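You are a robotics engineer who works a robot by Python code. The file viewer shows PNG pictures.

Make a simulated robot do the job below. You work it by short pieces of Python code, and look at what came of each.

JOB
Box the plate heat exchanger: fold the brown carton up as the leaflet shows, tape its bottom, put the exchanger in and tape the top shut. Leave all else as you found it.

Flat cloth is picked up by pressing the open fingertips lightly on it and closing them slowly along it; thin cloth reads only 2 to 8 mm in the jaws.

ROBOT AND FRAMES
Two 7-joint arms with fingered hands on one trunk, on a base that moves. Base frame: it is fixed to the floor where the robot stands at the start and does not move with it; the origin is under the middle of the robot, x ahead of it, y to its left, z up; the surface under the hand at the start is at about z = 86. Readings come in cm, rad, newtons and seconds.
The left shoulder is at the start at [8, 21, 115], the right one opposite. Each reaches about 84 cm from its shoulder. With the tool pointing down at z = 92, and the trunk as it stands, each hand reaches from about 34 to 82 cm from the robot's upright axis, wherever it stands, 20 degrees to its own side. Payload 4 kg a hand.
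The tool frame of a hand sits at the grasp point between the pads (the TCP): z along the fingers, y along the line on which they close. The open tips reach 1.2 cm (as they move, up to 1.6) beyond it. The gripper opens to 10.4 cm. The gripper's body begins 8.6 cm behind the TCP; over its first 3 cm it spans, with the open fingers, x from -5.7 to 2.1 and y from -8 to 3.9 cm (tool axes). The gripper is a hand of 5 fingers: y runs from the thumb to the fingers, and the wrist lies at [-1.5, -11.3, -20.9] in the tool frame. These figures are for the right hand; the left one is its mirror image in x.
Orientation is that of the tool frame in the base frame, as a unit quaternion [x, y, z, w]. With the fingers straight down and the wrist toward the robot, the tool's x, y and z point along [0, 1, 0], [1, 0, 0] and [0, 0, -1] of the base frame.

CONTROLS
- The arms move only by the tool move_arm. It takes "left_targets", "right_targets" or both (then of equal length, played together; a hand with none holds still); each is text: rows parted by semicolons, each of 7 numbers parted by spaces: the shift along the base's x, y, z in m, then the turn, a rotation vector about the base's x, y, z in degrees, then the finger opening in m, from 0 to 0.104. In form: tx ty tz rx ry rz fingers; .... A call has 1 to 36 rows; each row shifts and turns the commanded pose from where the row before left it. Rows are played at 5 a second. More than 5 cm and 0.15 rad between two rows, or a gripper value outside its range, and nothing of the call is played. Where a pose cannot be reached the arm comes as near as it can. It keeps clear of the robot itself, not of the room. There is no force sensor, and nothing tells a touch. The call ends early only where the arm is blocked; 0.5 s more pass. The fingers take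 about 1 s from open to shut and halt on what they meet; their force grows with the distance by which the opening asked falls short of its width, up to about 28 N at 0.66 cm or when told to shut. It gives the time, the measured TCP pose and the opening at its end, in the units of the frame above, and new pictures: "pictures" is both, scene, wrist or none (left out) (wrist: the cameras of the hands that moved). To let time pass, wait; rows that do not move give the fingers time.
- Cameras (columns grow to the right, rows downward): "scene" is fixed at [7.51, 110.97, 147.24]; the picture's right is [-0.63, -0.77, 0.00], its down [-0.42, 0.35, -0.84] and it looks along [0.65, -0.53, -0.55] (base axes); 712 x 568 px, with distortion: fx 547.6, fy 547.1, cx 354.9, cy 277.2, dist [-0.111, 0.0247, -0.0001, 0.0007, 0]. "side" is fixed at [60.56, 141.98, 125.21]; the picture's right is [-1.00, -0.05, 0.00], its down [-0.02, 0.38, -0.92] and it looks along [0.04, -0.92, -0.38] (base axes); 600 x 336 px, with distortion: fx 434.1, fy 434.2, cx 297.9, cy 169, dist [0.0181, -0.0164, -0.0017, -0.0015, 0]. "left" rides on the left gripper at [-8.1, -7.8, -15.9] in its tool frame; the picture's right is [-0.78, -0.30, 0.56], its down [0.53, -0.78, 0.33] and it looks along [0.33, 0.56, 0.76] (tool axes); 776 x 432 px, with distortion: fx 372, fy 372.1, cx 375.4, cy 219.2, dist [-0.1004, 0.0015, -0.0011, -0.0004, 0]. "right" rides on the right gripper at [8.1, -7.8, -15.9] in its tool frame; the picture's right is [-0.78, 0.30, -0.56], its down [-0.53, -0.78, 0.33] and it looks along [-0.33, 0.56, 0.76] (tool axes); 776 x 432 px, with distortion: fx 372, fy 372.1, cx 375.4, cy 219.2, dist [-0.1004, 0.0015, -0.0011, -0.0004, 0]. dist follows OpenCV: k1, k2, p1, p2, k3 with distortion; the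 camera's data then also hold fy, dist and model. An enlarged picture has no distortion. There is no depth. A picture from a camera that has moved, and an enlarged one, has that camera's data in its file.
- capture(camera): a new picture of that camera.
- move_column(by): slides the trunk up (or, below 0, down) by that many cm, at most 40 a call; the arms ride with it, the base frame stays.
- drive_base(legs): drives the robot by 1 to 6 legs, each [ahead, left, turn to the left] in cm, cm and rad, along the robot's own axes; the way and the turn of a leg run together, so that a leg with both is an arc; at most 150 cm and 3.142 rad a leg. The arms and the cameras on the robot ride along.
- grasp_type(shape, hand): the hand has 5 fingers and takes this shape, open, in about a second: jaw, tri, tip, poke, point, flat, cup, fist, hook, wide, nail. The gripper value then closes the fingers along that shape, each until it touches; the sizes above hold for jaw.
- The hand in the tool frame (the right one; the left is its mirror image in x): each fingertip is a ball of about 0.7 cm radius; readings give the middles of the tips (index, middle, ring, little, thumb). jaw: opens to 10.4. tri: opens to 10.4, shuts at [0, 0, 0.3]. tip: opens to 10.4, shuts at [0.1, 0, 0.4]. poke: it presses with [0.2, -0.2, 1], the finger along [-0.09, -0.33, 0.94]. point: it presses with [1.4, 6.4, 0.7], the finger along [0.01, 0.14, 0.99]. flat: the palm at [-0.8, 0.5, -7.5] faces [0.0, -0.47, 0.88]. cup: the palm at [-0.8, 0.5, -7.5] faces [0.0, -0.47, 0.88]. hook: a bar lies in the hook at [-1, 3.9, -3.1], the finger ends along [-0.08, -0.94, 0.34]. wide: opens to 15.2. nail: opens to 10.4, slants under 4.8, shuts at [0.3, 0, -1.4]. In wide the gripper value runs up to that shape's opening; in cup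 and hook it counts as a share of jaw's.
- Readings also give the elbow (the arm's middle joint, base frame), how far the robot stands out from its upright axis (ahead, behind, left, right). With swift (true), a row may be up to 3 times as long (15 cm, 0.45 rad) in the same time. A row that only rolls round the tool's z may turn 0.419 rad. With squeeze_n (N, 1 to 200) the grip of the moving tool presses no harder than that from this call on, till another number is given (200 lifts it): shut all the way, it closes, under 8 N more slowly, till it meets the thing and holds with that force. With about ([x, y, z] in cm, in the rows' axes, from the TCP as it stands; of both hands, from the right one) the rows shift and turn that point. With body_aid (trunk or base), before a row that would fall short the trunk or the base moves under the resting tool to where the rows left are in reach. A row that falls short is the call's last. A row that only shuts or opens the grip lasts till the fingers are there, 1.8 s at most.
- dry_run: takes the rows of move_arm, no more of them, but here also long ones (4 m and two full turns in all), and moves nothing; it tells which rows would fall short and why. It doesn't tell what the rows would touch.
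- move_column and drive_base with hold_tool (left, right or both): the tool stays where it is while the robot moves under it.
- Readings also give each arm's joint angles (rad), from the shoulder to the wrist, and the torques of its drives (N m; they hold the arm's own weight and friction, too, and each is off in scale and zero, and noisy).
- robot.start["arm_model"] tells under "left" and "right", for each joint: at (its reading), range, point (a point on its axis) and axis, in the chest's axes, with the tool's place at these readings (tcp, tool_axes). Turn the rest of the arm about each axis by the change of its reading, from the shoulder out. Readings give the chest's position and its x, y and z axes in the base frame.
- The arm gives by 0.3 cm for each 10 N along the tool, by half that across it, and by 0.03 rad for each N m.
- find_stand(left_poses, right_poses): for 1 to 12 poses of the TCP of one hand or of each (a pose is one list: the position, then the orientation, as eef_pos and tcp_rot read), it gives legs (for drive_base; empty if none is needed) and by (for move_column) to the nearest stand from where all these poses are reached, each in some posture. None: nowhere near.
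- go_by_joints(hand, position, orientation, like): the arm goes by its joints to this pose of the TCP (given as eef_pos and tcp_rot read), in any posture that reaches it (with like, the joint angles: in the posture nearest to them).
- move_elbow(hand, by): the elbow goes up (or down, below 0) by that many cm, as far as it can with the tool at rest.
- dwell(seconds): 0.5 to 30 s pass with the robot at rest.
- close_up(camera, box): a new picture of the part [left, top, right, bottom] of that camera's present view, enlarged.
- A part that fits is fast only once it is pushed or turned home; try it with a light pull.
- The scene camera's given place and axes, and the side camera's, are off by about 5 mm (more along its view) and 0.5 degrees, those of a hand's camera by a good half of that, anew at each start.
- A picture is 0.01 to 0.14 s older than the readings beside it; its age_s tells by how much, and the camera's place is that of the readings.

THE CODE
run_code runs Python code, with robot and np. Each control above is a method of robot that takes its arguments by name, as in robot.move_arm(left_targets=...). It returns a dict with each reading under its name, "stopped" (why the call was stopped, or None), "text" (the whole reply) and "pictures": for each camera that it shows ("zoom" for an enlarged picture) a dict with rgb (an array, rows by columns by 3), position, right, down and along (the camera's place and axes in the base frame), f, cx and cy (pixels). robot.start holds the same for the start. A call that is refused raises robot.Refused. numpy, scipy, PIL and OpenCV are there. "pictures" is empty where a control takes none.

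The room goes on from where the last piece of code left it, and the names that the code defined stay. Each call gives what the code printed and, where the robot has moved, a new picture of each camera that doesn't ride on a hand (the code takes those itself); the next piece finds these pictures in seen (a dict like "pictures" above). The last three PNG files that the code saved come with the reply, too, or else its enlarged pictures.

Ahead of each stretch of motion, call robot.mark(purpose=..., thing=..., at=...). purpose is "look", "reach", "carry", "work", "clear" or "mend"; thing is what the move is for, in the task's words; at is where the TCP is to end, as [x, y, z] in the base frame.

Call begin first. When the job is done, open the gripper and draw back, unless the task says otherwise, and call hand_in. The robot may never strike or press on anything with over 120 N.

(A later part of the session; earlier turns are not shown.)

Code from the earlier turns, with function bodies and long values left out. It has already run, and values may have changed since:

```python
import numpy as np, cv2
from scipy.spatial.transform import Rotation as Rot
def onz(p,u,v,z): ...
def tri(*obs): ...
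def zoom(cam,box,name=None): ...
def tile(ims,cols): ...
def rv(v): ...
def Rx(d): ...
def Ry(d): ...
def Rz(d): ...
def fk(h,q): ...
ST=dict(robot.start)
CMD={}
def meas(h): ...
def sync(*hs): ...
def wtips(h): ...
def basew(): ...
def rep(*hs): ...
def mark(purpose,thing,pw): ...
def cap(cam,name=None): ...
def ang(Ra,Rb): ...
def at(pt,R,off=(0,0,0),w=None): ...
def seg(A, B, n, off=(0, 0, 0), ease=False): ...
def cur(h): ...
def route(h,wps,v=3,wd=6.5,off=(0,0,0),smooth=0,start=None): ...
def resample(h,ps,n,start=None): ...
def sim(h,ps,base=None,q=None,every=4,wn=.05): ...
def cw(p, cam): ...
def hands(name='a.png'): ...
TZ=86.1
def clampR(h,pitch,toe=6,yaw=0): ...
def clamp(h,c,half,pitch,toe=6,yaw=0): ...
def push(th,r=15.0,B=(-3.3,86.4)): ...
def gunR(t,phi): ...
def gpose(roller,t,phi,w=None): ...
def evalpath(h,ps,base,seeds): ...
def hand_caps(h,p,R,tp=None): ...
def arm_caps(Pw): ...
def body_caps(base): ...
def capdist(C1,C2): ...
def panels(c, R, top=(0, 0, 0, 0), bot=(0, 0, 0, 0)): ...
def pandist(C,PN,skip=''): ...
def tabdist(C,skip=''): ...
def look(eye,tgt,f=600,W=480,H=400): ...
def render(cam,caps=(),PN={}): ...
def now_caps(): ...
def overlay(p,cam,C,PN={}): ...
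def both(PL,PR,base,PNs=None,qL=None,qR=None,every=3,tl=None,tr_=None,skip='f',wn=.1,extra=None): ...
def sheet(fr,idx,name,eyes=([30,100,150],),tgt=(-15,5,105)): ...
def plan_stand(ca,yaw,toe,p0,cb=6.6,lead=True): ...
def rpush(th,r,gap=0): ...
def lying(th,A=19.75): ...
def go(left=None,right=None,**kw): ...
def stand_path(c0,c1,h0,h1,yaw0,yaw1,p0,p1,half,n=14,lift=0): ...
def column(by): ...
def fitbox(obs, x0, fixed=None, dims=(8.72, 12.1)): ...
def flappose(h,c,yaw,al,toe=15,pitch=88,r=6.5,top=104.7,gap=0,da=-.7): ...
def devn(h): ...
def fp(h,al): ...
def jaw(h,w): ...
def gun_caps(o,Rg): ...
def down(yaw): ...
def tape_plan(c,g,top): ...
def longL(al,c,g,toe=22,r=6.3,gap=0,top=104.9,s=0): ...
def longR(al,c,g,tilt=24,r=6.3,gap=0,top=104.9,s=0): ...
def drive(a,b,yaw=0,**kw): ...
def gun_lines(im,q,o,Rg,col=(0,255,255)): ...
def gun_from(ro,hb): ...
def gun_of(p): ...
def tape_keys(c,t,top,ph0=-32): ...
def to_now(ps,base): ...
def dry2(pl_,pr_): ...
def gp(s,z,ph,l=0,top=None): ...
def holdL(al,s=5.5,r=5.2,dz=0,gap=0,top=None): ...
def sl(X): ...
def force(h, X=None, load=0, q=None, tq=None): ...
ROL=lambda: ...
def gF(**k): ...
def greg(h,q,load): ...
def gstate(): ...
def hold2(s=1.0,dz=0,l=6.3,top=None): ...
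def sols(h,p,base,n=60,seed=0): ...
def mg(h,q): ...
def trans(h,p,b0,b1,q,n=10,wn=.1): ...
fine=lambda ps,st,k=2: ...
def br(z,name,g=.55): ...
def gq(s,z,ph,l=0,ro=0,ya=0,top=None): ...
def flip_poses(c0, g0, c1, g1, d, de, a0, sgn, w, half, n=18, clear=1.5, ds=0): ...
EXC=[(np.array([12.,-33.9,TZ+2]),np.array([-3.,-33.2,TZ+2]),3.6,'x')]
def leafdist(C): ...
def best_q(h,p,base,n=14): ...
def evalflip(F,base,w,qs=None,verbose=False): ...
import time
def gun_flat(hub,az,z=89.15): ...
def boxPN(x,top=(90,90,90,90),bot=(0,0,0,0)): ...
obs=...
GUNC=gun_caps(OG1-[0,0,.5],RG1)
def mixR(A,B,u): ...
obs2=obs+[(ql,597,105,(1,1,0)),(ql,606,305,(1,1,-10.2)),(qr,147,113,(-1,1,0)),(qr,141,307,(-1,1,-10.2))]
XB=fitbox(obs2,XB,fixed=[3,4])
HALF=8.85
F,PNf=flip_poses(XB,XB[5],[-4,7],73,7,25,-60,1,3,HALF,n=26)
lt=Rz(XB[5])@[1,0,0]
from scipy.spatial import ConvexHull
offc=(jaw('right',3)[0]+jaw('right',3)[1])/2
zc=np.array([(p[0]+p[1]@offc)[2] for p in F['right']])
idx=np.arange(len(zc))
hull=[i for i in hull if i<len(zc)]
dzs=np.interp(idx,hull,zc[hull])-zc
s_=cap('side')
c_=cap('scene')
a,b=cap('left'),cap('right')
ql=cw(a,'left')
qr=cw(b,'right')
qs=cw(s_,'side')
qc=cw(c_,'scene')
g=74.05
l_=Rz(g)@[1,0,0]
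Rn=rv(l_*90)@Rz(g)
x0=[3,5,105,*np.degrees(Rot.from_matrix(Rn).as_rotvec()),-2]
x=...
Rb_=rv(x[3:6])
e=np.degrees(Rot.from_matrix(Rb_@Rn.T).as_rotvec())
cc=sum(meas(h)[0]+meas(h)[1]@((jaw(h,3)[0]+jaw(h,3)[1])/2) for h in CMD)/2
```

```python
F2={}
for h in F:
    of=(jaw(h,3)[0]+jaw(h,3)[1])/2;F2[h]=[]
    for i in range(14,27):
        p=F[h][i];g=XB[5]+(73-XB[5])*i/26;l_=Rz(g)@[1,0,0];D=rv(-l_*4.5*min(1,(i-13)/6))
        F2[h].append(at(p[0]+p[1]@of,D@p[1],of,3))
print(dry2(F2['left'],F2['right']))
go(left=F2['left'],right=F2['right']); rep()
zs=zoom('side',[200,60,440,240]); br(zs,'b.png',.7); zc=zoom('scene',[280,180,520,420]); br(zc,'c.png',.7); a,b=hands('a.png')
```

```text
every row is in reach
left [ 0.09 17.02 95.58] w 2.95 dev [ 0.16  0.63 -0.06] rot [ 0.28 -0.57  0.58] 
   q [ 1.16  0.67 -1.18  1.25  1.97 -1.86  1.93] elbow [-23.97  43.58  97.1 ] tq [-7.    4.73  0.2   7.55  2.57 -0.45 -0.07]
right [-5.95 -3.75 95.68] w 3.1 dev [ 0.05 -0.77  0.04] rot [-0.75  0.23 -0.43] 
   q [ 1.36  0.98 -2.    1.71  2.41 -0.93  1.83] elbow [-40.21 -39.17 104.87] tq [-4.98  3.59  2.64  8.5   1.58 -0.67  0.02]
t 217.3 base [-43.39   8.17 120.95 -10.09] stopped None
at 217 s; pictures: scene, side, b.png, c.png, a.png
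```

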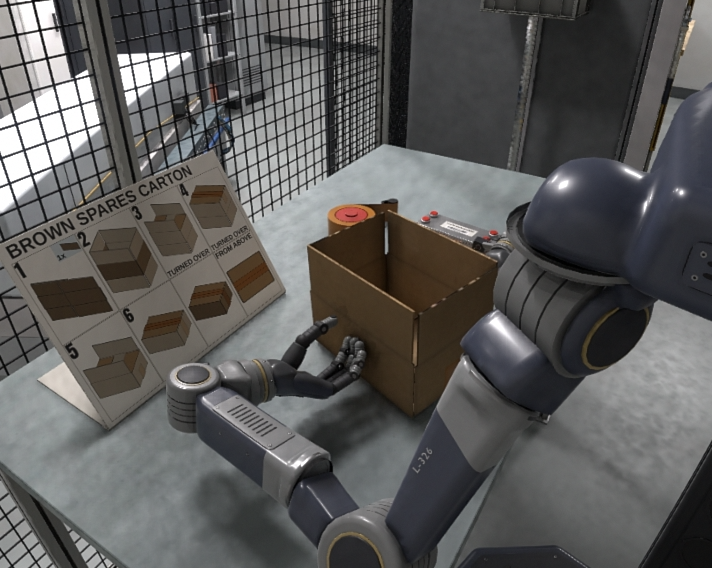

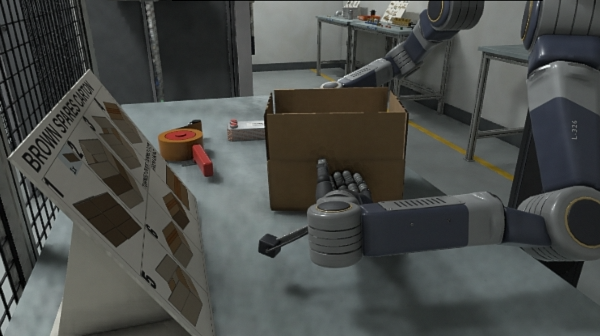

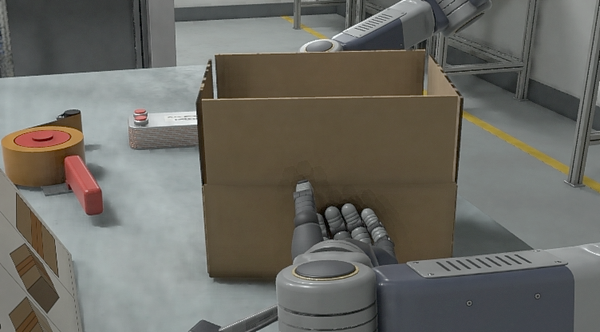

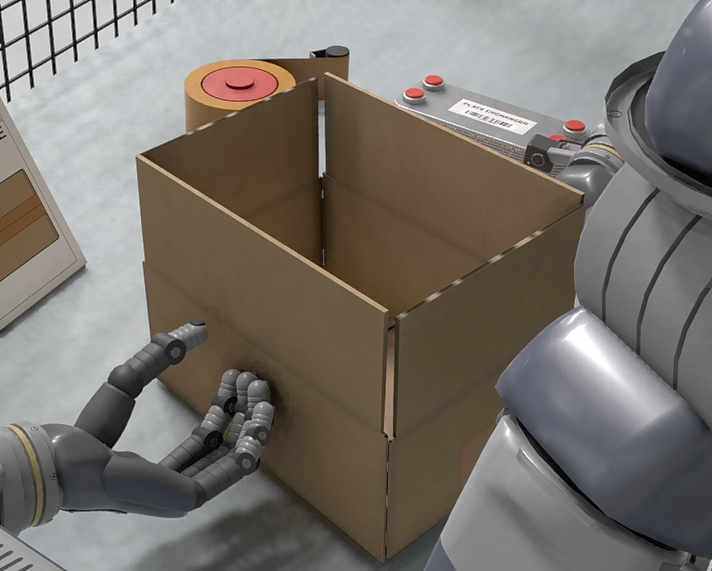

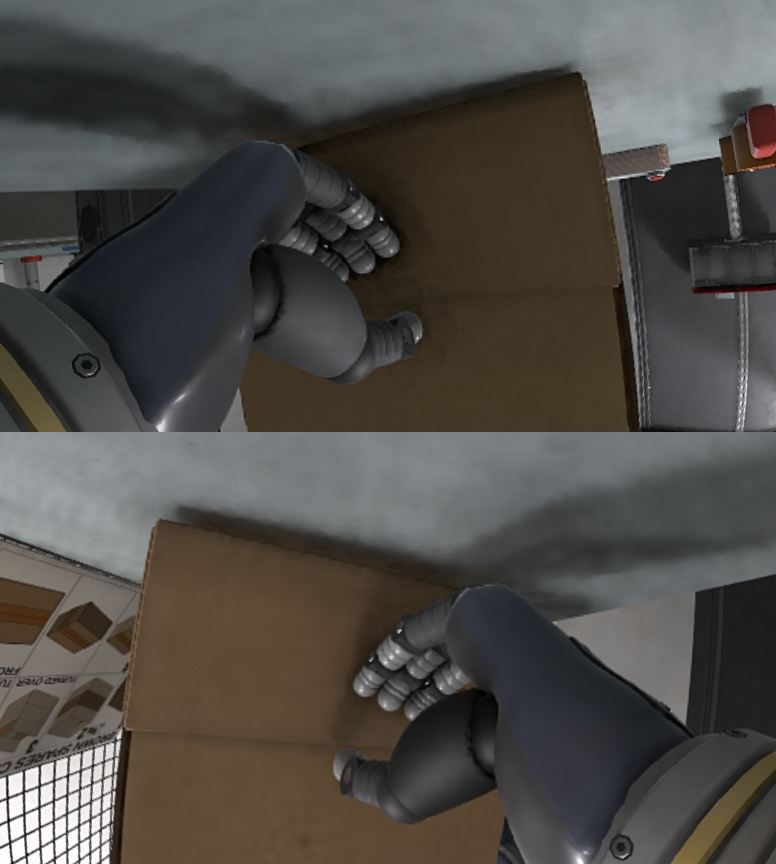

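```python
ql=cw(a,'left');qr=cw(b,'right');qs=cw(zs,'side');qc=cw(zc,'scene')
XU=fitbox([(ql,581,72,(1,-1,0)),(ql,619,286,(1,-1,10.2)),(qr,160,87,(-1,-1,0)),(qr,126,299,(-1,-1,10.2)),(qs,209,277,(1,-1,0)),(qs,204,185,(1,-1,10.2)),(qs,457,183,(1,1,10.2)),(qc,385,560,(1,1,0)),(qc,388,437,(1,1,10.2)),(qc,143,261,(1,-1,10.2))],[-4,7,87,0,0,73,2])
print(np.degrees(Rot.from_matrix(rv(XU[3:6])@Rz(-73)).as_rotvec()))
ZC=TZ+10.35
def shortpose(h,c,g,sg,al,psi,tilt=12,yaw=0,r=6.0,gap=0,dl=1.0,w=1.0):
    t=Rz(g)@[0,1,0];l=Rz(g)@[1,0,0];s=1 if h=='right' else -1;up=np.array([0,0,1.]);a=np.radians(al)
    y=Rz(yaw)@(l*s);R=np.c_[np.cross(y,-up),y,-up]@Rx(tilt); R=rv(np.cross(up,sg*t)*psi)@R
    d=up*np.cos(a)-sg*t*np.sin(a);n=sg*t*np.cos(a)+up*np.sin(a)
    T=jaw(h,w)@R.T;hn=T@n;wt=np.exp(-(hn-hn.min())/.35);wt/=wt.sum();Tc=wt@T
    cr=np.array([c[0],c[1],ZC])+sg*t*11.95+l*s*dl
    return (cr+d*r+n*(.7+.15+gap)-(Tc-n*(Tc@n-hn.min())),R,w)
def upPN(c,g,top=(0,0,0,0)): return panels([c[0],c[1],ZC-5.05],Rz(g),top=top,bot=(90,90,90,90))
ALS=[0,15,30,45,60,75,90,105,120]
def evalseq(h,ps,base,PNs,w):
    best=None;mid=0
    for q,el,m_ in sols(h,ps[0],base,10):
        if abs(q[2])>2.2 or q[1]<0: continue
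        o=sim(h,[ps[0]]*3+ps,base,q,0,.1)[3:]
        err=max(x[1]+x[2]/3 for x in o);mm=min(mg(h,x[0])[0] for x in o)
        if err<.3 and(best is None or mm>best[0]): best=(mm,o)
    if best is None: return None
    Cs=[hand_caps(h,*p[:2],jaw(h,w))+arm_caps(x[3]) for p,x in zip(ps,best[1])]
    bd=min(capdist([c for c in C if c[3]!='u'],body_caps(base)) for C in Cs)
    bx=min((list(pandist(C,{k:v for k,v in P.items() if k[0]!='b'},'f').items())[0][::-1] for C,P in zip(Cs,PNs)))
    return round(float(best[0]),2),bd,bx,best[1][0][0],best[1][-1][0]
for cb,g in(((-4,7),73),((1.5,6),71)):
  PNs=[upPN(cb,g,(0,0,al,al)) for al in ALS]
  for bz in(121,130):
    base=np.array([-43.4,8.2,bz,-10.1])
    for h,sg in(('left',1),('right',-1),('right',1),('left',-1)):
        ps=[shortpose(h,cb,g,sg,al,np.interp(al,[0,90,120],[18,0,-5])) for al in ALS]
        print(cb,bz,h,sg,evalseq(h,ps,base,PNs,1.0))
```

```text
fit [-4.3   6.7  87.11  0.5   2.41 74.31  2.01] res 0.24
[-0.97  2.08  1.32]
(-4, 7) 121 left 1 None
(-4, 7) 121 right -1 (0.48, (23.1, 'cb'), ((2.6, 'w'), 't0'), array([ 0.01,  1.61, -1.51,  0.67,  2.07, -1.53, -0.71]), array([ 0.28,  1.4 , -1.54,  1.59,  1.38, -1.16, -0.15]))
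(-4, 7) 121 right 1 None
(-4, 7) 121 left -1 (0.3, (24.2, 'cb'), ((2.6, 'w'), 't1'), array([ 0.14,  1.61, -1.53,  0.68,  2.09, -1.7 , -1.02]), array([ 0.62,  1.35, -1.53,  1.7 ,  1.56, -1.24, -0.67]))
(-4, 7) 130 left 1 (0.02, (-4.4, 'ab'), ((2.6, 'p'), 't3'), array([-1.79,  1.4 ,  2.13,  2.55, -0.51, -1.63, -2.63]), array([-1.21,  1.39,  1.92,  1.83, -1.06, -1.67, -2.39]))
(-4, 7) 130 right -1 (0.61, (25.0, 'ab'), ((2.6, 'w'), 't0'), array([ 0.  ,  1.46, -1.57,  0.65,  2.03, -1.4 , -0.8 ]), array([ 0.28,  1.22, -1.67,  1.51,  1.22, -1.01, -0.2 ]))
(-4, 7) 130 right 1 (0.09, (3.7, 'cb'), ((2.6, 'a'), 't0'), array([-1.4 ,  0.19,  0.21,  2.15, -0.2 , -1.83, -0.44]), array([-0.86,  0.4 ,  0.29,  1.68,  0.28, -1.83, -0.75]))
(-4, 7) 130 left -1 (0.42, (25.6, 'ab'), ((2.6, 'w'), 't1'), array([ 0.13,  1.44, -1.54,  0.66,  1.99, -1.59, -1.1 ]), array([ 0.63,  1.15, -1.65,  1.61,  1.38, -1.12, -0.76]))
(1.5, 6) 121 left 1 (0.12, (-6.3, 'ab'), ((2.6, 'p'), 't3'), array([-1.49,  1.68,  1.52,  2.44, -1.21, -1.78, -2.71]), array([-1.05,  1.69,  1.81,  1.7 , -1.41, -1.69, -2.35]))
(1.5, 6) 121 right -1 None
(1.5, 6) 121 right 1 (0.03, (-5.3, 'ab'), ((2.6, 'p'), 't3'), array([-1.76,  0.82,  0.89,  2.08, -0.68, -1.94, -1.08]), array([-1.34,  1.31,  1.44,  1.57, -0.87, -1.79, -1.52]))
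(1.5, 6) 121 left -1 None
(1.5, 6) 130 left 1 (0.18, (-0.9, 'ab'), ((2.6, 'p'), 't3'), array([-1.51,  1.37,  1.95,  2.39, -0.69, -1.73, -2.72]), array([-1.05,  1.38,  1.85,  1.61, -1.11, -1.67, -2.35]))
(1.5, 6) 130 right -1 None
(1.5, 6) 130 right 1 (0.12, (6.3, 'ab'), ((2.6, 'p'), 't3'), array([-1.39,  0.29,  0.41,  2.04, -0.19, -1.78, -0.61]), array([-0.88,  0.55,  0.47,  1.49,  0.17, -1.81, -0.89]))
(1.5, 6) 130 left -1 None
at 217 s; pictures: none, as the robot has not moved
```

```python
ALS=[0,30,60,90,120]
cb,g=(-3,7),73; PNs=[upPN(cb,g,(0,0,al,al)) for al in ALS]
t0=time.time()
for base in([-43.4,8.2,130,-10.1],[-54,8,126,-12]):
    base=np.array(base,float);print(base)
    for h,sg in(('left',1),('right',1),('right',-1),('left',-1)):
        s=1 if h=='right' else -1
        for yaw,tilt,p0,p1 in ([(0,12,10,-5),(-45*s,5,25,0),(-90*s,0,30,5),(-70*s,0,55,15),(30*s,10,15,0)] if sg>0 else [(0,12,15,-5),(-45*s,5,10,-5),(-90*s,0,5,0)]):
            ps=[shortpose(h,cb,g,sg,al,np.interp(al,[0,120],[p0,p1]),tilt,yaw,w=1 if sg>0 or yaw==0 else 7) for al in ALS]
            r=evalseq(h,ps,base,PNs,1.0)
            if r: print('  ',h,sg,yaw,p0,r[:3],r[3])
print(time.time()-t0)
```

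```text
[-43.4   8.2 130.  -10.1]
   left 1 0 10 (0.11, (-1.6, 'ab'), ((2.3, 'p'), 't3')) [-1.65  1.35  1.93  2.46 -0.77 -1.79 -2.56]
   left 1 -30 15 (0.19, (12.2, 'ab'), ((1.8, 'p'), 't0')) [ 1.05  0.9  -1.69  2.37  1.16 -1.59 -0.99]
   right 1 0 10 (0.05, (6.1, 'ab'), ((2.3, 'a'), 't0')) [-1.45  0.28  0.43  2.11 -0.08 -1.91 -0.53]
   right 1 -45 25 (0.35, (1.7, 'ab'), ((2.6, 'w'), 't0')) [-0.99  0.12 -0.55  2.01 -0.76 -1.65  0.54]
   right 1 -90 30 (0.05, (-0.1, 'ab'), ((3.0, 'c'), 't1')) [-1.31  0.26 -0.38  1.75  1.96  1.96 -1.88]
   right 1 -70 55 (0.27, (-3.1, 'ab'), ((3.0, 'w'), 't0')) [-0.61  0.1  -1.21  1.63  1.64  1.74 -1.95]
   right 1 30 15 (0.2, (9.4, 'cb'), ((1.8, 'p'), 't1')) [ 0.04  0.62 -1.2   2.09 -2.47  1.8   2.67]
   right -1 0 15 (0.33, (5.5, 'ab'), ((2.6, 'w'), 't0')) [-0.66  1.47  1.58  0.65 -1.05 -1.68 -1.38]
   right -1 -45 10 (0.44, (14.9, 'ab'), ((0.9, 'w'), 't0')) [-0.34  0.97 -0.21  0.99  0.35 -1.52 -0.07]
   right -1 -90 5 (0.55, (20.9, 'ab'), ((3.1, 'c'), 't1')) [-0.    1.59 -1.82  1.18 -2.03  1.23 -1.7 ]
   left -1 0 15 (0.46, (25.6, 'ab'), ((2.6, 'w'), 't1')) [ 0.14  1.45 -1.54  0.68  1.98 -1.55 -1.12]
   left -1 45 10 (0.52, (6.7, 'ab'), ((0.9, 'w'), 't1')) [-0.83  1.47  1.64  1.12 -1.06 -1.42 -1.22]
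   left -1 90 5 (0.3, (-1.9, 'ab'), ((3.1, 'c'), 't0')) [-1.06  1.57  1.79  1.41 -1.29 -0.88 -0.61]
[-54.   8. 126. -12.]
   left 1 0 10 (0.37, (14.4, 'cb'), ((2.3, 'p'), 't3')) [ 0.96  0.93 -1.33  2.19 -1.89  1.64  2.51]
   left 1 45 25 (0.09, (-1.9, 'ab'), ((2.6, 'w'), 't1')) [-1.58  1.37  2.13  2.48 -0.08 -1.49 -2.09]
   left 1 -30 15 (0.49, (19.3, 'cb'), ((1.8, 'p'), 't0')) [ 0.97  1.24 -1.46  2.07 -1.6   1.48  1.98]
   right 1 0 10 (0.16, (-10.6, 'ab'), ((2.3, 'p'), 't3')) [-1.7   1.79  1.84  1.81 -1.24 -1.12 -1.76]
   right 1 -45 25 (0.4, (8.9, 'ab'), ((2.6, 'w'), 't0')) [-0.83  0.38 -0.42  1.89 -0.5  -1.57  0.3 ]
   right 1 -90 30 (0.18, (8.4, 'ab'), ((3.0, 'c'), 't1')) [-0.89  0.48 -0.59  1.67  2.19  1.82 -2.  ]
   right 1 -70 55 (0.11, (7.0, 'ab'), ((3.0, 'w'), 't0')) [-0.36  0.4  -1.34  1.64  1.95  1.63 -2.01]
   right 1 30 15 (0.37, (16.2, 'cb'), ((1.8, 'p'), 't1')) [ 0.02  1.01 -1.13  1.76 -2.11  1.64  2.56]
   right -1 -90 5 (0.35, (4.5, 'ab'), ((3.1, 'c'), 't1')) [-0.73  1.5   1.39  0.39 -1.63 -1.07  0.5 ]
   left -1 45 10 (0.44, (13.2, 'ab'), ((0.9, 'w'), 't1')) [-0.39  1.51  1.46  0.47 -1.01 -1.41 -0.95]
   left -1 90 5 (0.58, (5.3, 'ab'), ((3.1, 'c'), 't0')) [-0.7   1.59  1.69  0.96 -1.43 -0.97 -0.42]
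14.68094801902771
at 217 s; pictures: none, as the robot has not moved
```

```python
l_=Rz(73.5)@[1,0,0];P_={}
for h,s in(('left',1),('right',-1)):
    of=(jaw(h,3)[0]+jaw(h,3)[1])/2;p=cur(h);cpt=p[0]+p[1]@of;R=rv(-l_*1.7)@p[1]
    P_[h]=[at(cpt-[0,0,.45],rv(-l_*1.0)@p[1],of,3),at(cpt-[0,0,.85],R,of,3),at(cpt-[0,0,.85]+l_*s*.5,R,of,3),at(cpt-[0,0,.7]+l_*s*1.4,R,of,3),at(cpt+[0,0,.3]+l_*s*2.5,R,of,3)]
mark('carry','carton: set it down on its taped bottom',P_['right'][1][0])
go(left=P_['left'][:2],right=P_['right'][:2])
mark('clear','carton: let go',P_['right'][-1][0])
go(left=P_['left'][2:],right=P_['right'][2:]); rep()
zs=zoom('side',[200,60,440,240]); br(zs,'b.png',.7); zc=zoom('scene',[280,180,520,420]); br(zc,'c.png',.7); a,b=hands('a.png')
```

```text
left [ 0.65 18.91 96.06] w 2.98 dev [0.05 0.11 0.09] rot [-0.33 -0.    0.44] 
   q [ 1.18  0.74 -1.24  1.2   2.05 -1.86  1.87] elbow [-23.34  45.13  98.28] tq [-0.34  8.4   3.37  4.42  1.62 -0.27 -0.04]
right [-7.01 -5.42 96.2 ] w 3.26 dev [-0.26 -0.05  0.23] rot [ 0.02 -0.1   0.26] 
   q [ 1.42  0.98 -2.    1.71  2.42 -0.99  1.79] elbow [-41.68 -39.17 104.9 ] tq [-0.24  6.89  4.3   4.43  1.19 -0.41 -0.02]
t 219.4 base [-43.5    8.32 120.91 -10.09] stopped None
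at 219 s; pictures: scene, side, b.png, c.png, a.png
```

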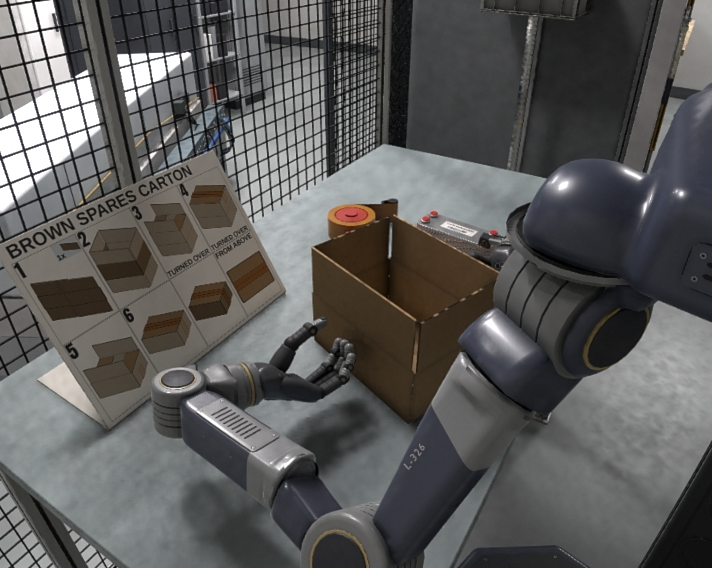

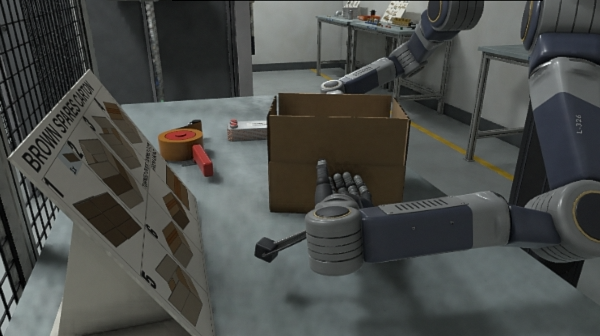

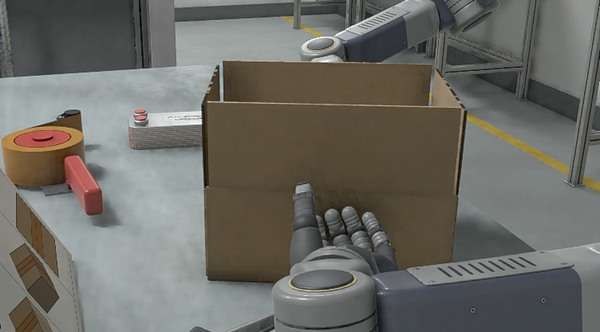

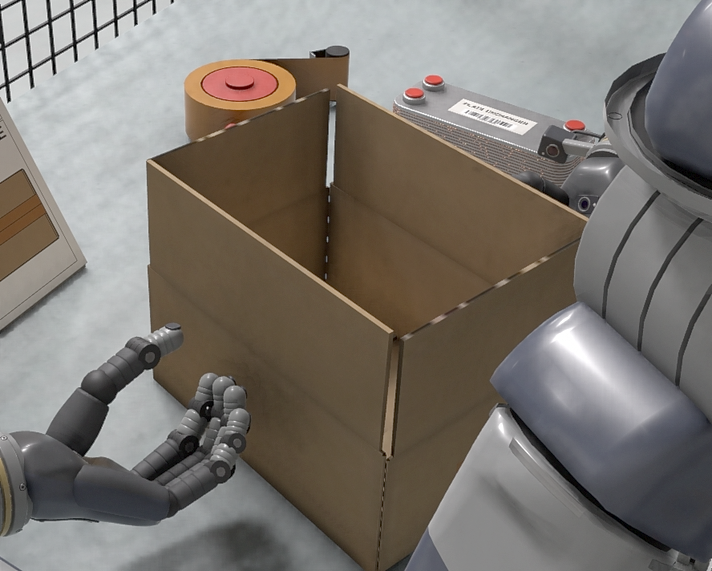

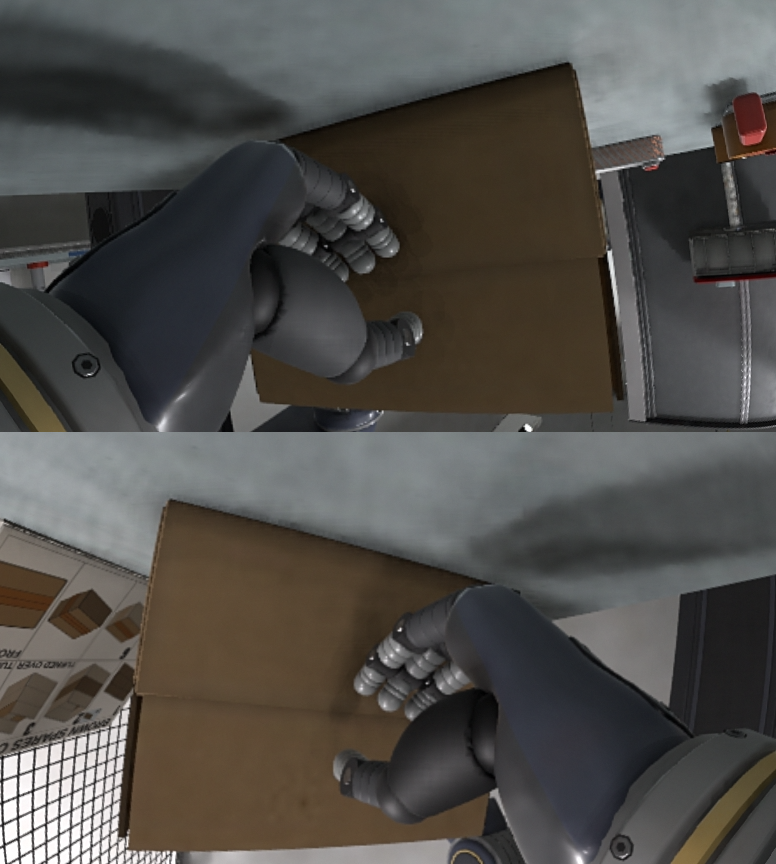

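```python
ql=cw(a,'left');qr=cw(b,'right');qs=cw(zs,'side');qc=cw(zc,'scene')
XU=fitbox([(ql,571,63,(1,-1,0)),(ql,604,256,(1,-1,10.2)),(qr,170,68,(-1,-1,0)),(qr,137,262,(-1,-1,10.2)),(qs,207,280,(1,-1,0)),(qs,205,188,(1,-1,10.2)),(qs,458,197,(1,1,10.2)),(qc,385,456,(1,1,10.2)),(qc,147,264,(1,-1,10.2)),(qc,153,376,(1,-1,0))],[-4,7,86.2,0,0,73,2])
print(np.degrees(Rot.from_matrix(rv(XU[3:6])@Rz(-74)).as_rotvec()))
Ru=Rz(XU[5])
for nm,ob in dict(Lfar=[(qs,208,100),(qc,148,162),(ql,612,412)],Lnear=[(qs,463,108),(qc,392,334),(ql,261,402)],Rfar=[(qs,223,61),(qc,338,86),(qr,130,418)],Rnear=[(qs,432,64),(qc,586,218),(qr,480,405)]).items():
    X,e=tri(*ob);print(nm,Ru.T@(X-[XU[0],XU[1],TZ]),e)
# flange size check
z=zoom('side',[290,10,420,110]); o_=sim('right',[meas('right')],every=0)[0]
overlay(z,'side',hand_caps('right',*meas('right')[:2],jaw('right',3))+arm_caps(o_[3])).save('b.png')
z=zoom('scene',[130,290,370,470]); o_=sim('left',[meas('left')],every=0)[0]
overlay(z,'scene',hand_caps('left',*meas('left')[:2],jaw('left',3))+arm_caps(o_[3])).save('c.png')
z=zoom('side',[215,105,285,150]); br(z,'a.png',.8)
```

```text
fit [-4.15  6.97 86.08 -0.41 -0.39 72.92  1.93] res 0.26
[-0.09 -0.52 -1.08]
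Lfar [  8.69 -11.2   18.98] [0.11 0.24 0.32]
Lnear [ 8.8  12.32 18.92] [0.13 0.1  0.13]
Rfar [ -8.84 -11.85  18.7 ] [0.11 0.08 0.12]
Rnear [-8.4  11.49 19.02] [0.16 0.09 0.12]
at 219 s; pictures: b.png, c.png, a.png
```

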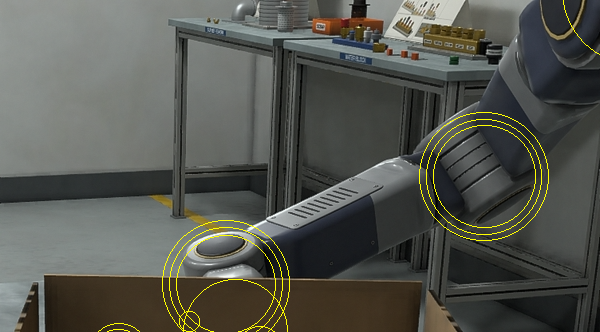

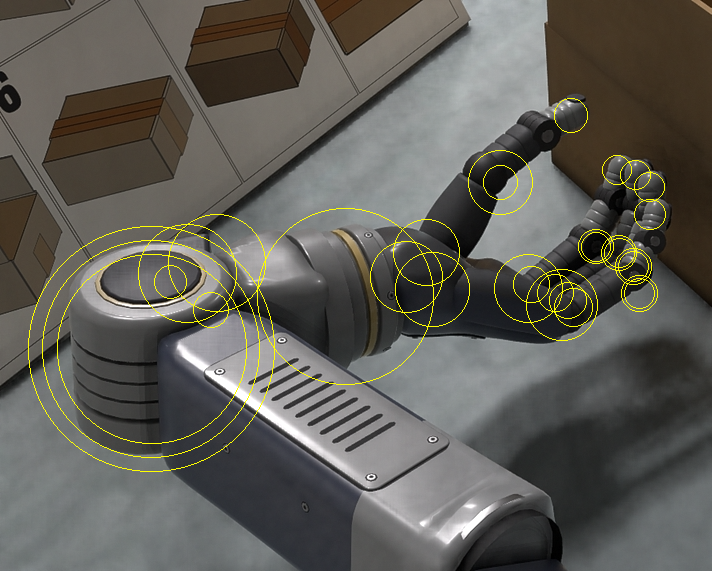

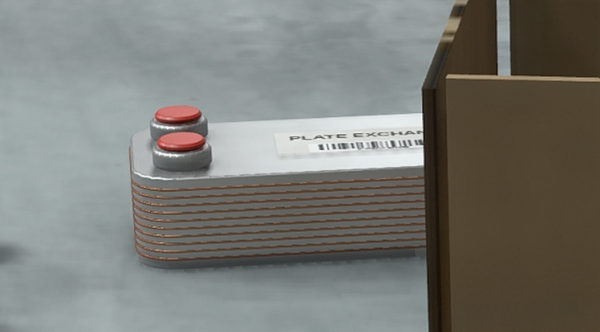

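```python
sync()
UC=XU[:2].copy();UG=73.0;ut=Rz(UG)@[0,1,0];ul=Rz(UG)@[1,0,0];PNu=upPN(UC,UG)
def exR(az,tilt=10): y=Rz(az)@[0,1,0];up=np.array([0,0,1.]);return np.c_[np.cross(y,-up),y,-up]@Rx(tilt)
def expose(c,az,z0,w=None,tilt=10): R=exR(az,tilt);return (np.array([c[0],c[1],z0+2.15])+Rz(az)@[-.5,.06,0],R,w)
def wfk(h,q,base): x,R,P_,A=fk(h,q);Rb=Rz(base[3]);return np.array(base[:3])+Rb@x,Rb@R
def jroute(h,B,qT,n,bump=None,base=None,start=None,q0=None):
    base=basew() if base is None else base;A=start or cur(h);q0=np.array(ST[h+'_joint angles']) if q0 is None else q0
    xa,Ra=wfk(h,q0,base);xb,Rb=wfk(h,qT,base);out=[]
    for i in range(1,n+1):
        u=i/n;u=.6*u+.4*(3*u*u-2*u**3);x,R=wfk(h,q0+(qT-q0)*u,base)
        x=x+(1-u)*(A[0]-xa)+u*(B[0]-xb);R=mixR(A[1]@Ra.T,B[1]@Rb.T,u)@R
        if bump is not None: x=x+np.array(bump)*4*u*(1-u)
        out.append((x,R,A[2]+(B[2]-A[2])*u))
    return out
EC=np.array([4.5,-33.6]);EA=-2.7
Gx=expose(EC,EA,TZ,9.0);Gpre=(Gx[0]+[0,0,7],Gx[1],9.0)
bA=np.array(basew());bB=bA+[0,0,9,0]
print([s[0] for s in sols('right',Gpre,bA,16) if s[0][1]>0 and abs(s[0][2])<2.2])
ALS=[0,30,60,90,120]
SL=[shortpose('left',UC,UG,1,al,np.interp(al,[0,120],[15,0]),10,-30) for al in ALS]
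Lw=(SL[0][0]+ul*11+ut*1+[0,0,3-9],SL[0][1],1.0)
print(Lw[0],[s[0] for s in sols('left',Lw,bA,16) if s[0][1]>0 and abs(s[0][2])<2.2])
```

```text
[array([ 0.7 ,  1.2 , -0.84,  0.89,  1.29, -1.88, -1.62]), array([ 0.75,  1.74, -2.1 ,  0.89, -0.61,  1.37,  1.35]), array([ 0.59,  1.12, -0.53,  0.89, -2.15,  2.  ,  1.47]), array([ 0.58,  1.12, -0.51,  0.89,  0.98, -2.01, -1.68]), array([ 0.61,  1.13, -0.59,  0.89,  1.06, -1.98, -1.66]), array([ 0.8 ,  1.62, -1.83,  0.89, -0.9 ,  1.46,  1.44]), array([ 0.81,  1.57, -1.71,  0.89, -1.01,  1.5 ,  1.47]), array([ 0.66,  1.17, -0.73,  0.89, -1.96,  1.93,  1.51])]
[-15.79  24.53  94.92] [array([ 1.57,  0.89, -1.49,  2.41, -1.67,  1.86,  1.7 ]), array([ 1.55,  0.75, -1.42,  2.41, -1.73,  2.  ,  1.68]), array([ 1.55,  0.74, -1.42,  2.41,  1.4 , -2.  , -1.47]), array([ 1.58,  0.9 , -1.5 ,  2.41, -1.67,  1.84,  1.7 ]), array([ 1.56,  0.78, -1.44,  2.41, -1.72,  1.97,  1.68]), array([ 1.57,  0.84, -1.47,  2.41, -1.69,  1.9 ,  1.69]), array([-0.87,  1.54,  1.74,  2.41,  1.69,  1.89, -0.68])]
at 219 s; pictures: none, as the robot has not moved
```

```python
Lw=(np.array([-7.,27,97]),SL[0][1],1.0)
qRT=sim('right',[Gpre]*3,bA,np.array([.78,1.55,-1.7,.89,2.1,-1.5,-1.67]),0,.1)[-1][0]
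qLT=sim('left',[Lw]*3,bA,np.array([1.3,1.1,-1.5,2.1,1.6,-1.7,-1.4]),0,.1)[-1][0];print(qRT,qLT)
n=27
PR=jroute('right',Gpre,qRT,n,bump=[-2,-2,8]);PL=jroute('left',Lw,qLT,n,bump=[0,2,4])
fr,oL,oR=both(PL,PR,bA,PNu,every=3,tl=jaw('left',3),tr_=jaw('right',6),skip='')
print([capdist(hand_caps('right',*p[:2],jaw('right',p[2]))+arm_caps(o[3]),EXC+GUNC) for p,o in zip(PR,oR)][::2])
print([leafdist(hand_caps('left',*p[:2],jaw('left',p[2]))+arm_caps(o[3])) for p,o in zip(PL,oL)][::3])
print(max(ang(a[1],b[1]) for a,b in zip(PR,PR[1:])),max(ang(a[1],b[1]) for a,b in zip(PL,PL[1:])))
print(dry2(PL,PR))
```

```text
[ 0.81  1.49 -1.54  0.89  1.95 -1.58 -1.63] [ 1.41  1.31 -1.46  2.09  1.74 -1.57 -1.58]
0 L 0.17(j6) R 0.43(j1) LR (21.8, 'ff') body (26.5, 'ab') tab (3.8, 'f') boxL [('w1', (2.3, 'f'))] boxR [('w0', (2.1, 'f'))]
3 L 0.20(j6) R 0.42(j1) LR (25.2, 'ff') body (26.5, 'ab') tab (4.2, 'f') boxL [('t1', (2.9, 'f'))] boxR [('w0', (4.7, 'f'))]
6 L 0.23(j6) R 0.47(j1) LR (29.3, 'ff') body (26.8, 'ab') tab (4.4, 'f') boxL [('t1', (3.4, 'f'))] boxR [('w0', (7.8, 'f'))]
9 L 0.25(j6) R 0.46(j6) LR (31.6, 'uu') body (26.9, 'ab') tab (5.4, 'f') boxL [('t1', (3.9, 'f'))] boxR [('w0', (11.2, 'f'))]
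12 L 0.28(j6) R 0.39(j6) LR (31.6, 'uu') body (26.7, 'ab') tab (6.9, 'f') boxL [('t1', (4.7, 'f'))] boxR [('w0', (14.7, 'f'))]
15 L 0.32(j6) R 0.35(j6) LR (31.6, 'uu') body (23.9, 'cb') tab (7.6, 'f') boxL [('t1', (5.0, 'f'))] boxR [('w0', (17.8, 'f'))]
18 L 0.36(j6) R 0.34(j6) LR (31.6, 'uu') body (20.7, 'cb') tab (7.9, 'f') boxL [('t1', (4.7, 'f'))] boxR [('t0', (19.6, 'f'))]
21 L 0.42(j6) R 0.34(j6) LR (31.6, 'uu') body (20.6, 'cb') tab (8.0, 'f') boxL [('t1', (4.2, 'f'))] boxR [('t0', (20.9, 'f'))]
24 L 0.45(j1) R 0.35(j6) LR (31.6, 'uu') body (21.7, 'ab') tab (7.7, 'f') boxL [('t1', (2.6, 'f'))] boxR [('t0', (21.9, 'f'))]
26 L 0.45(j1) R 0.36(j6) LR (31.6, 'uu') body (20.9, 'ab') tab (7.4, 'f') boxL [('t1', (1.9, 'f'))] boxR [('w0', (22.2, 'f'))]
[(3.6, 'cx'), (5.5, 'cx'), (8.8, 'cx'), (9.2, 'wx'), (9.2, 'wx'), (7.1, 'px'), (5.8, 'px'), (5.6, 'fx'), (5.0, 'fx'), (4.7, 'fx'), (4.4, 'fx'), (4.1, 'fx'), (3.8, 'fx'), (3.4, 'fx')]
[(9.7, 'c'), (13.2, 'c'), (18.9, 'c'), (23.1, 'a'), (25.1, 'p'), (26.4, 'f'), (28.2, 'f'), (28.7, 'f'), (29.4, 'f')]
9.625803388458417 10.644540254610996
every row is in reach
at 219 s; pictures: scene, side
```

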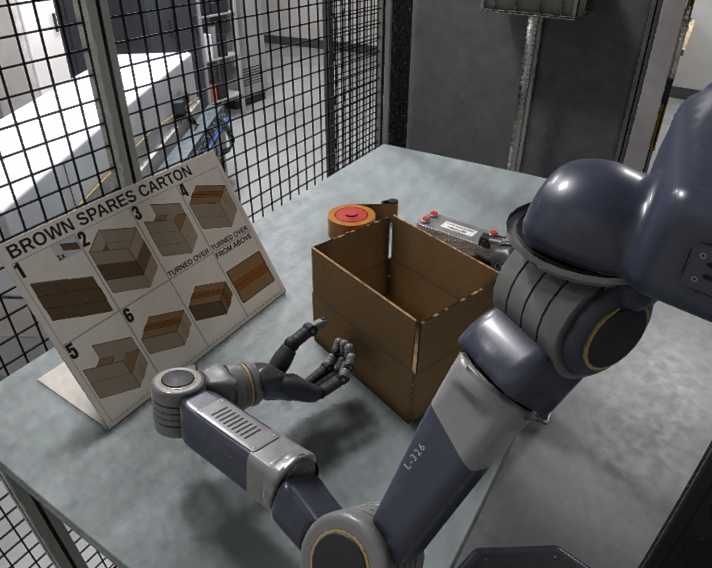

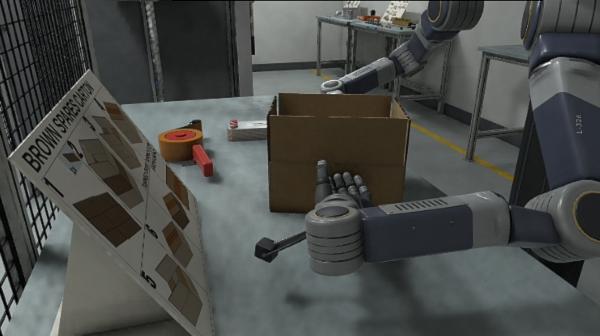

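```python
Lw=(np.array([-7.,29.5,97]),SL[0][1],1.0);qLT=sim('left',[Lw]*3,bA,qLT,0,.1)[-1][0]
def even(h,ps,v=4.0,wd=8.0,start=None):
    full=[start or cur(h)]+ps;c=np.r_[0,np.cumsum([max(np.linalg.norm(b[0]-a[0])/v,ang(a[1],b[1])/wd) for a,b in zip(full,full[1:])])]
    n=int(np.ceil(c[-1]));out=[]
    for i in range(1,n+1):
        s=np.interp(c[-1]*i/n,c,np.arange(len(c)));k=min(int(s),len(ps)-1);t=s-k;A,B=full[k],full[k+1]
        out.append((A[0]+(B[0]-A[0])*t,mixR(A[1],B[1],t),A[2]+(B[2]-A[2])*t))
    return out
PR=even('right',jroute('right',Gpre,qRT,40,bump=[-2,-2,8]));PL=even('left',jroute('left',Lw,qLT,40,bump=[0,2,4]));print(len(PR),len(PL))
n=max(len(PR),len(PL));PR=resample('right',PR,n);PL=resample('left',PL,n)
d=dry2(PL,PR);print(d)
if d.startswith('every'):
    mark('reach','plate heat exchanger',Gx[0])
    go(left=PL,right=PR); rep()
    a,b=hands('a.png'); zs=zoom('side',[205,70,305,150]);br(zs,'b.png',.8); zc=zoom('scene',[395,165,525,275]);br(zc,'c.png',.8)
```

```text
27 31
every row is in reach
left [-7.11 29.41 96.97] w 0.95 dev [-0.11 -0.09 -0.03] rot [-0.08  0.22  0.06] 
   q [ 1.48  1.19 -1.38  2.08  1.69 -1.73 -1.66] elbow [-27.19  54.61 109.65] tq [0.05 7.29 3.61 1.86 0.71 0.33 0.05]
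right [  4.14 -33.64  95.21] w 8.96 dev [ 0.14 -0.12 -0.04] rot [-0.25  0.15  0.13] 
   q [ 0.82  1.4  -1.36  0.9   1.77 -1.66 -1.61] elbow [-25.01 -39.63 115.67] tq [ 0.39 14.88  4.26  1.67  0.73  0.01  0.11]
t 226.7 base [-43.34   8.16 121.24 -10.09] stopped None
at 227 s; pictures: scene, side, a.png, b.png, c.png
```

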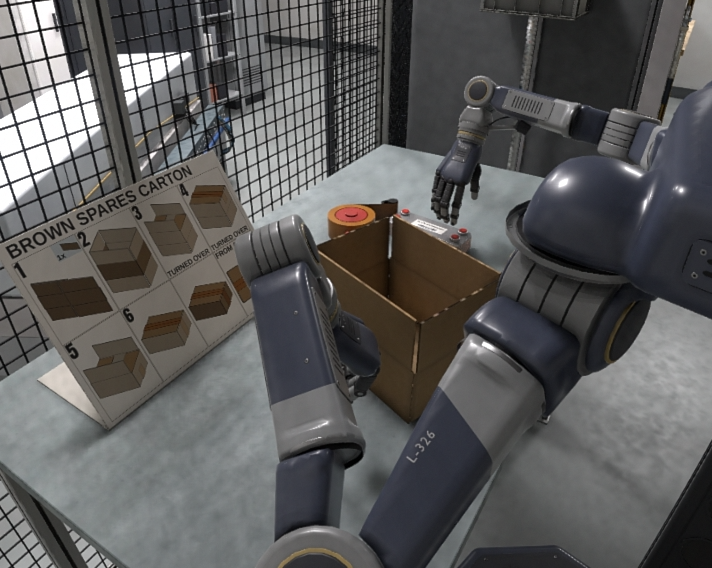

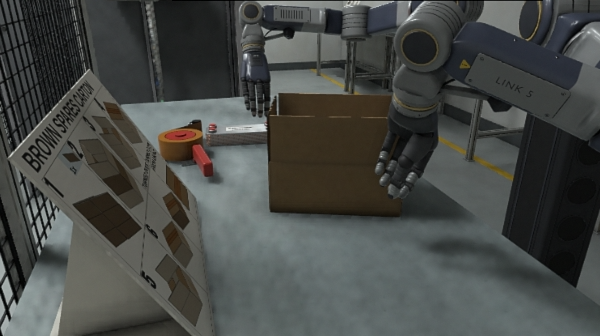

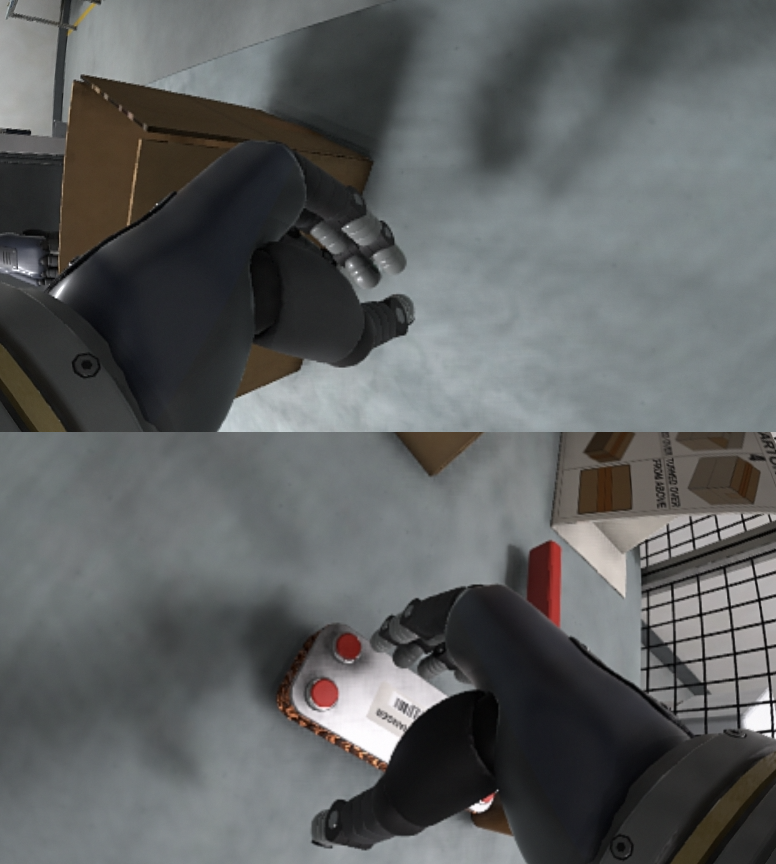

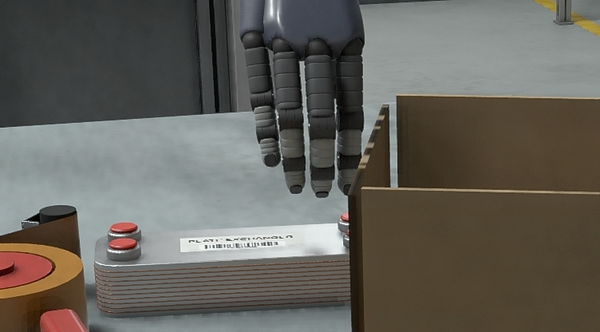

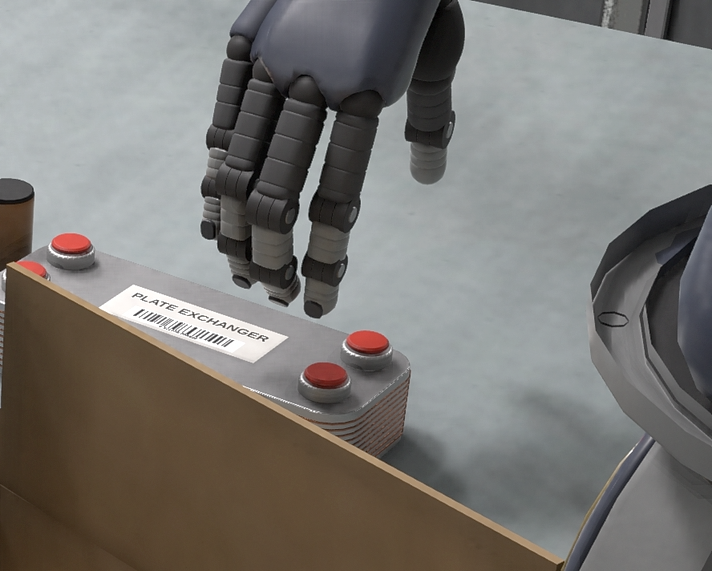

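```python
qs=cw(zs,'side');qc=cw(zc,'scene');qr=cw(b,'right')
nl,e1=tri((qc,325,373),(qr,348,214));nr,e2=tri((qc,368,341),(qr,323,261));fr_,e3=tri((qc,72,243),(qs,123,228));
fl=onz(qs,123,243,fr_[2]) if 'onz' in globals() else None
print(nl,nr,fr_,fl,e1,e2,e3)
print([capdist(hand_caps('right',*p[:2],jaw('right',p[2])),EXC) for p in PR])
zr=zoom('right',[250,160,520,400]); br(zr,'a.png',.8)
print(robot.capture(camera='scene')['pictures']['scene']['rgb'].shape)
z1=zoom('scene',[315,180,420,260]); br(z1,'c.png',.8)
```

```text
[  2.94 -28.5   90.48] [  2.7  -32.13  90.47] [ 17.9  -32.97  90.5 ] [ 18.04 -29.57  90.5 ] [0.07 0.07] [0.07 0.07] [0.02 0.02]
[(3.7, 'cx'), (4.7, 'cx'), (6.0, 'cx'), (7.6, 'cx'), (9.2, 'cx'), (9.2, 'wx'), (9.2, 'wx'), (9.2, 'wx'), (9.2, 'wx'), (9.2, 'wx'), (8.3, 'px'), (7.5, 'px'), (6.7, 'px'), (6.2, 'px'), (5.9, 'px'), (5.7, 'fx'), (5.6, 'fx'), (5.6, 'fx'), (5.5, 'fx'), (5.1, 'fx'), (4.9, 'fx'), (4.7, 'fx'), (4.7, 'fx'), (4.7, 'fx'), (4.6, 'fx'), (4.3, 'fx'), (4.2, 'fx'), (4.1, 'fx'), (4.0, 'fx'), (3.7, 'fx'), (3.4, 'fx')]
(568, 712, 3)
at 227 s; pictures: a.png, c.png
```

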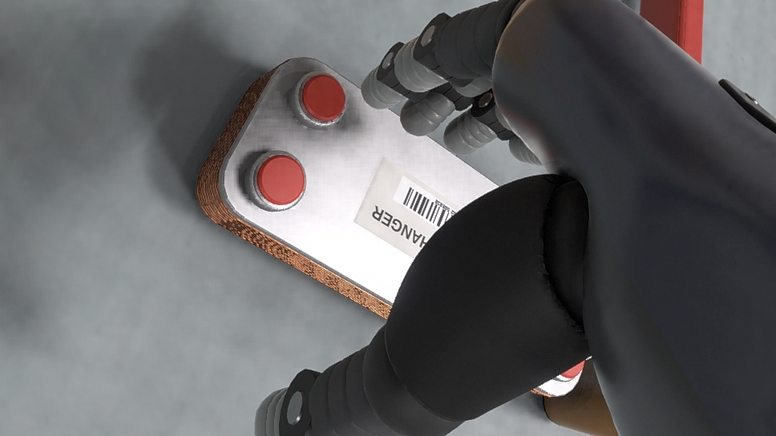

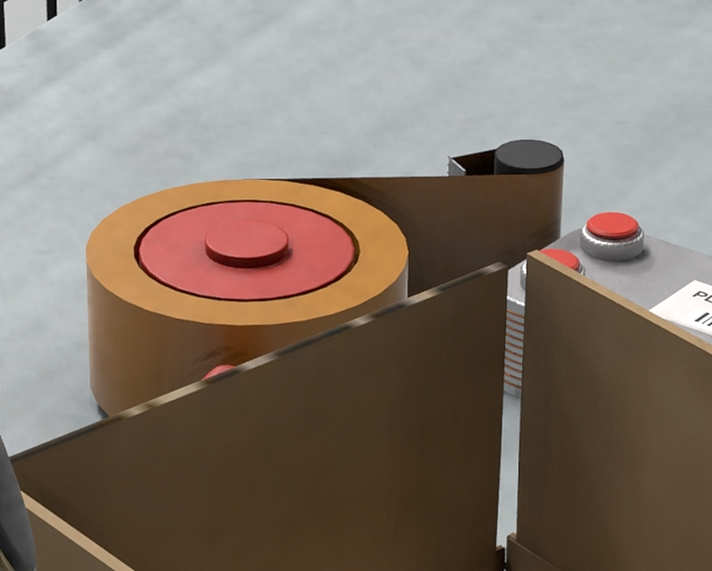

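```python
EC=(nl+nr+fr_+fl)[:2]/4; dv=(fr_+fl-nl-nr); EA=np.degrees(np.arctan2(dv[1],dv[0])); print(EC,EA)
Gx=expose(EC,EA,TZ,9.0)
PR=route('right',[(Gx[0]+[-.6,0,5.2],Gx[1],9.0,2.5),(Gx[0]+[0,0,2.5],Gx[1],9.0,2),(Gx[0]+[0,0,.8],Gx[1],9.0,1.5),(Gx[0],Gx[1],8.6,.8)],smooth=1)
print(dry2(None,PR))
mark('reach','plate heat exchanger',Gx[0])
go(right=PR); rep(); print(np.array(wtips('right')).round(2))
a,b=hands('a.png'); zs=zoom('side',[190,85,290,160]);br(zs,'b.png',.8); zc=zoom('scene',[385,165,505,275]);br(zc,'c.png',.8)
```

```text
[ 10.4  -30.79] -3.6226789938176296
every row is in reach
left [-7.11 29.42 96.97] w 0.95 dev [-0.11 -0.08 -0.03] rot [-0.23  0.16  0.  ] 
   q [ 1.48  1.19 -1.38  2.08  1.69 -1.73 -1.66] elbow [-27.02  54.93 109.25] tq [0.01 7.46 3.46 1.68 0.61 0.38 0.02]
right [ 10.12 -30.6   88.29] w 8.71 dev [0.22 0.1  0.04] rot [ 0.03  0.36 -0.01] 
   q [ 0.54  1.32 -1.33  0.53  1.71 -1.55 -1.73] elbow [-18.7  -34.35 113.14] tq [-0.14 16.82  3.05  1.76  0.74 -0.18  0.04]
t 228.8 base [-43.3    8.18 121.24 -10.09] stopped None
[[  9.85 -25.73  86.85]
 [ 11.52 -25.92  87.01]
 [ 13.17 -25.76  87.37]
 [ 14.71 -25.69  88.86]
 [  9.8  -35.5   88.77]]
at 229 s; pictures: scene, side, a.png, b.png, c.png
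```

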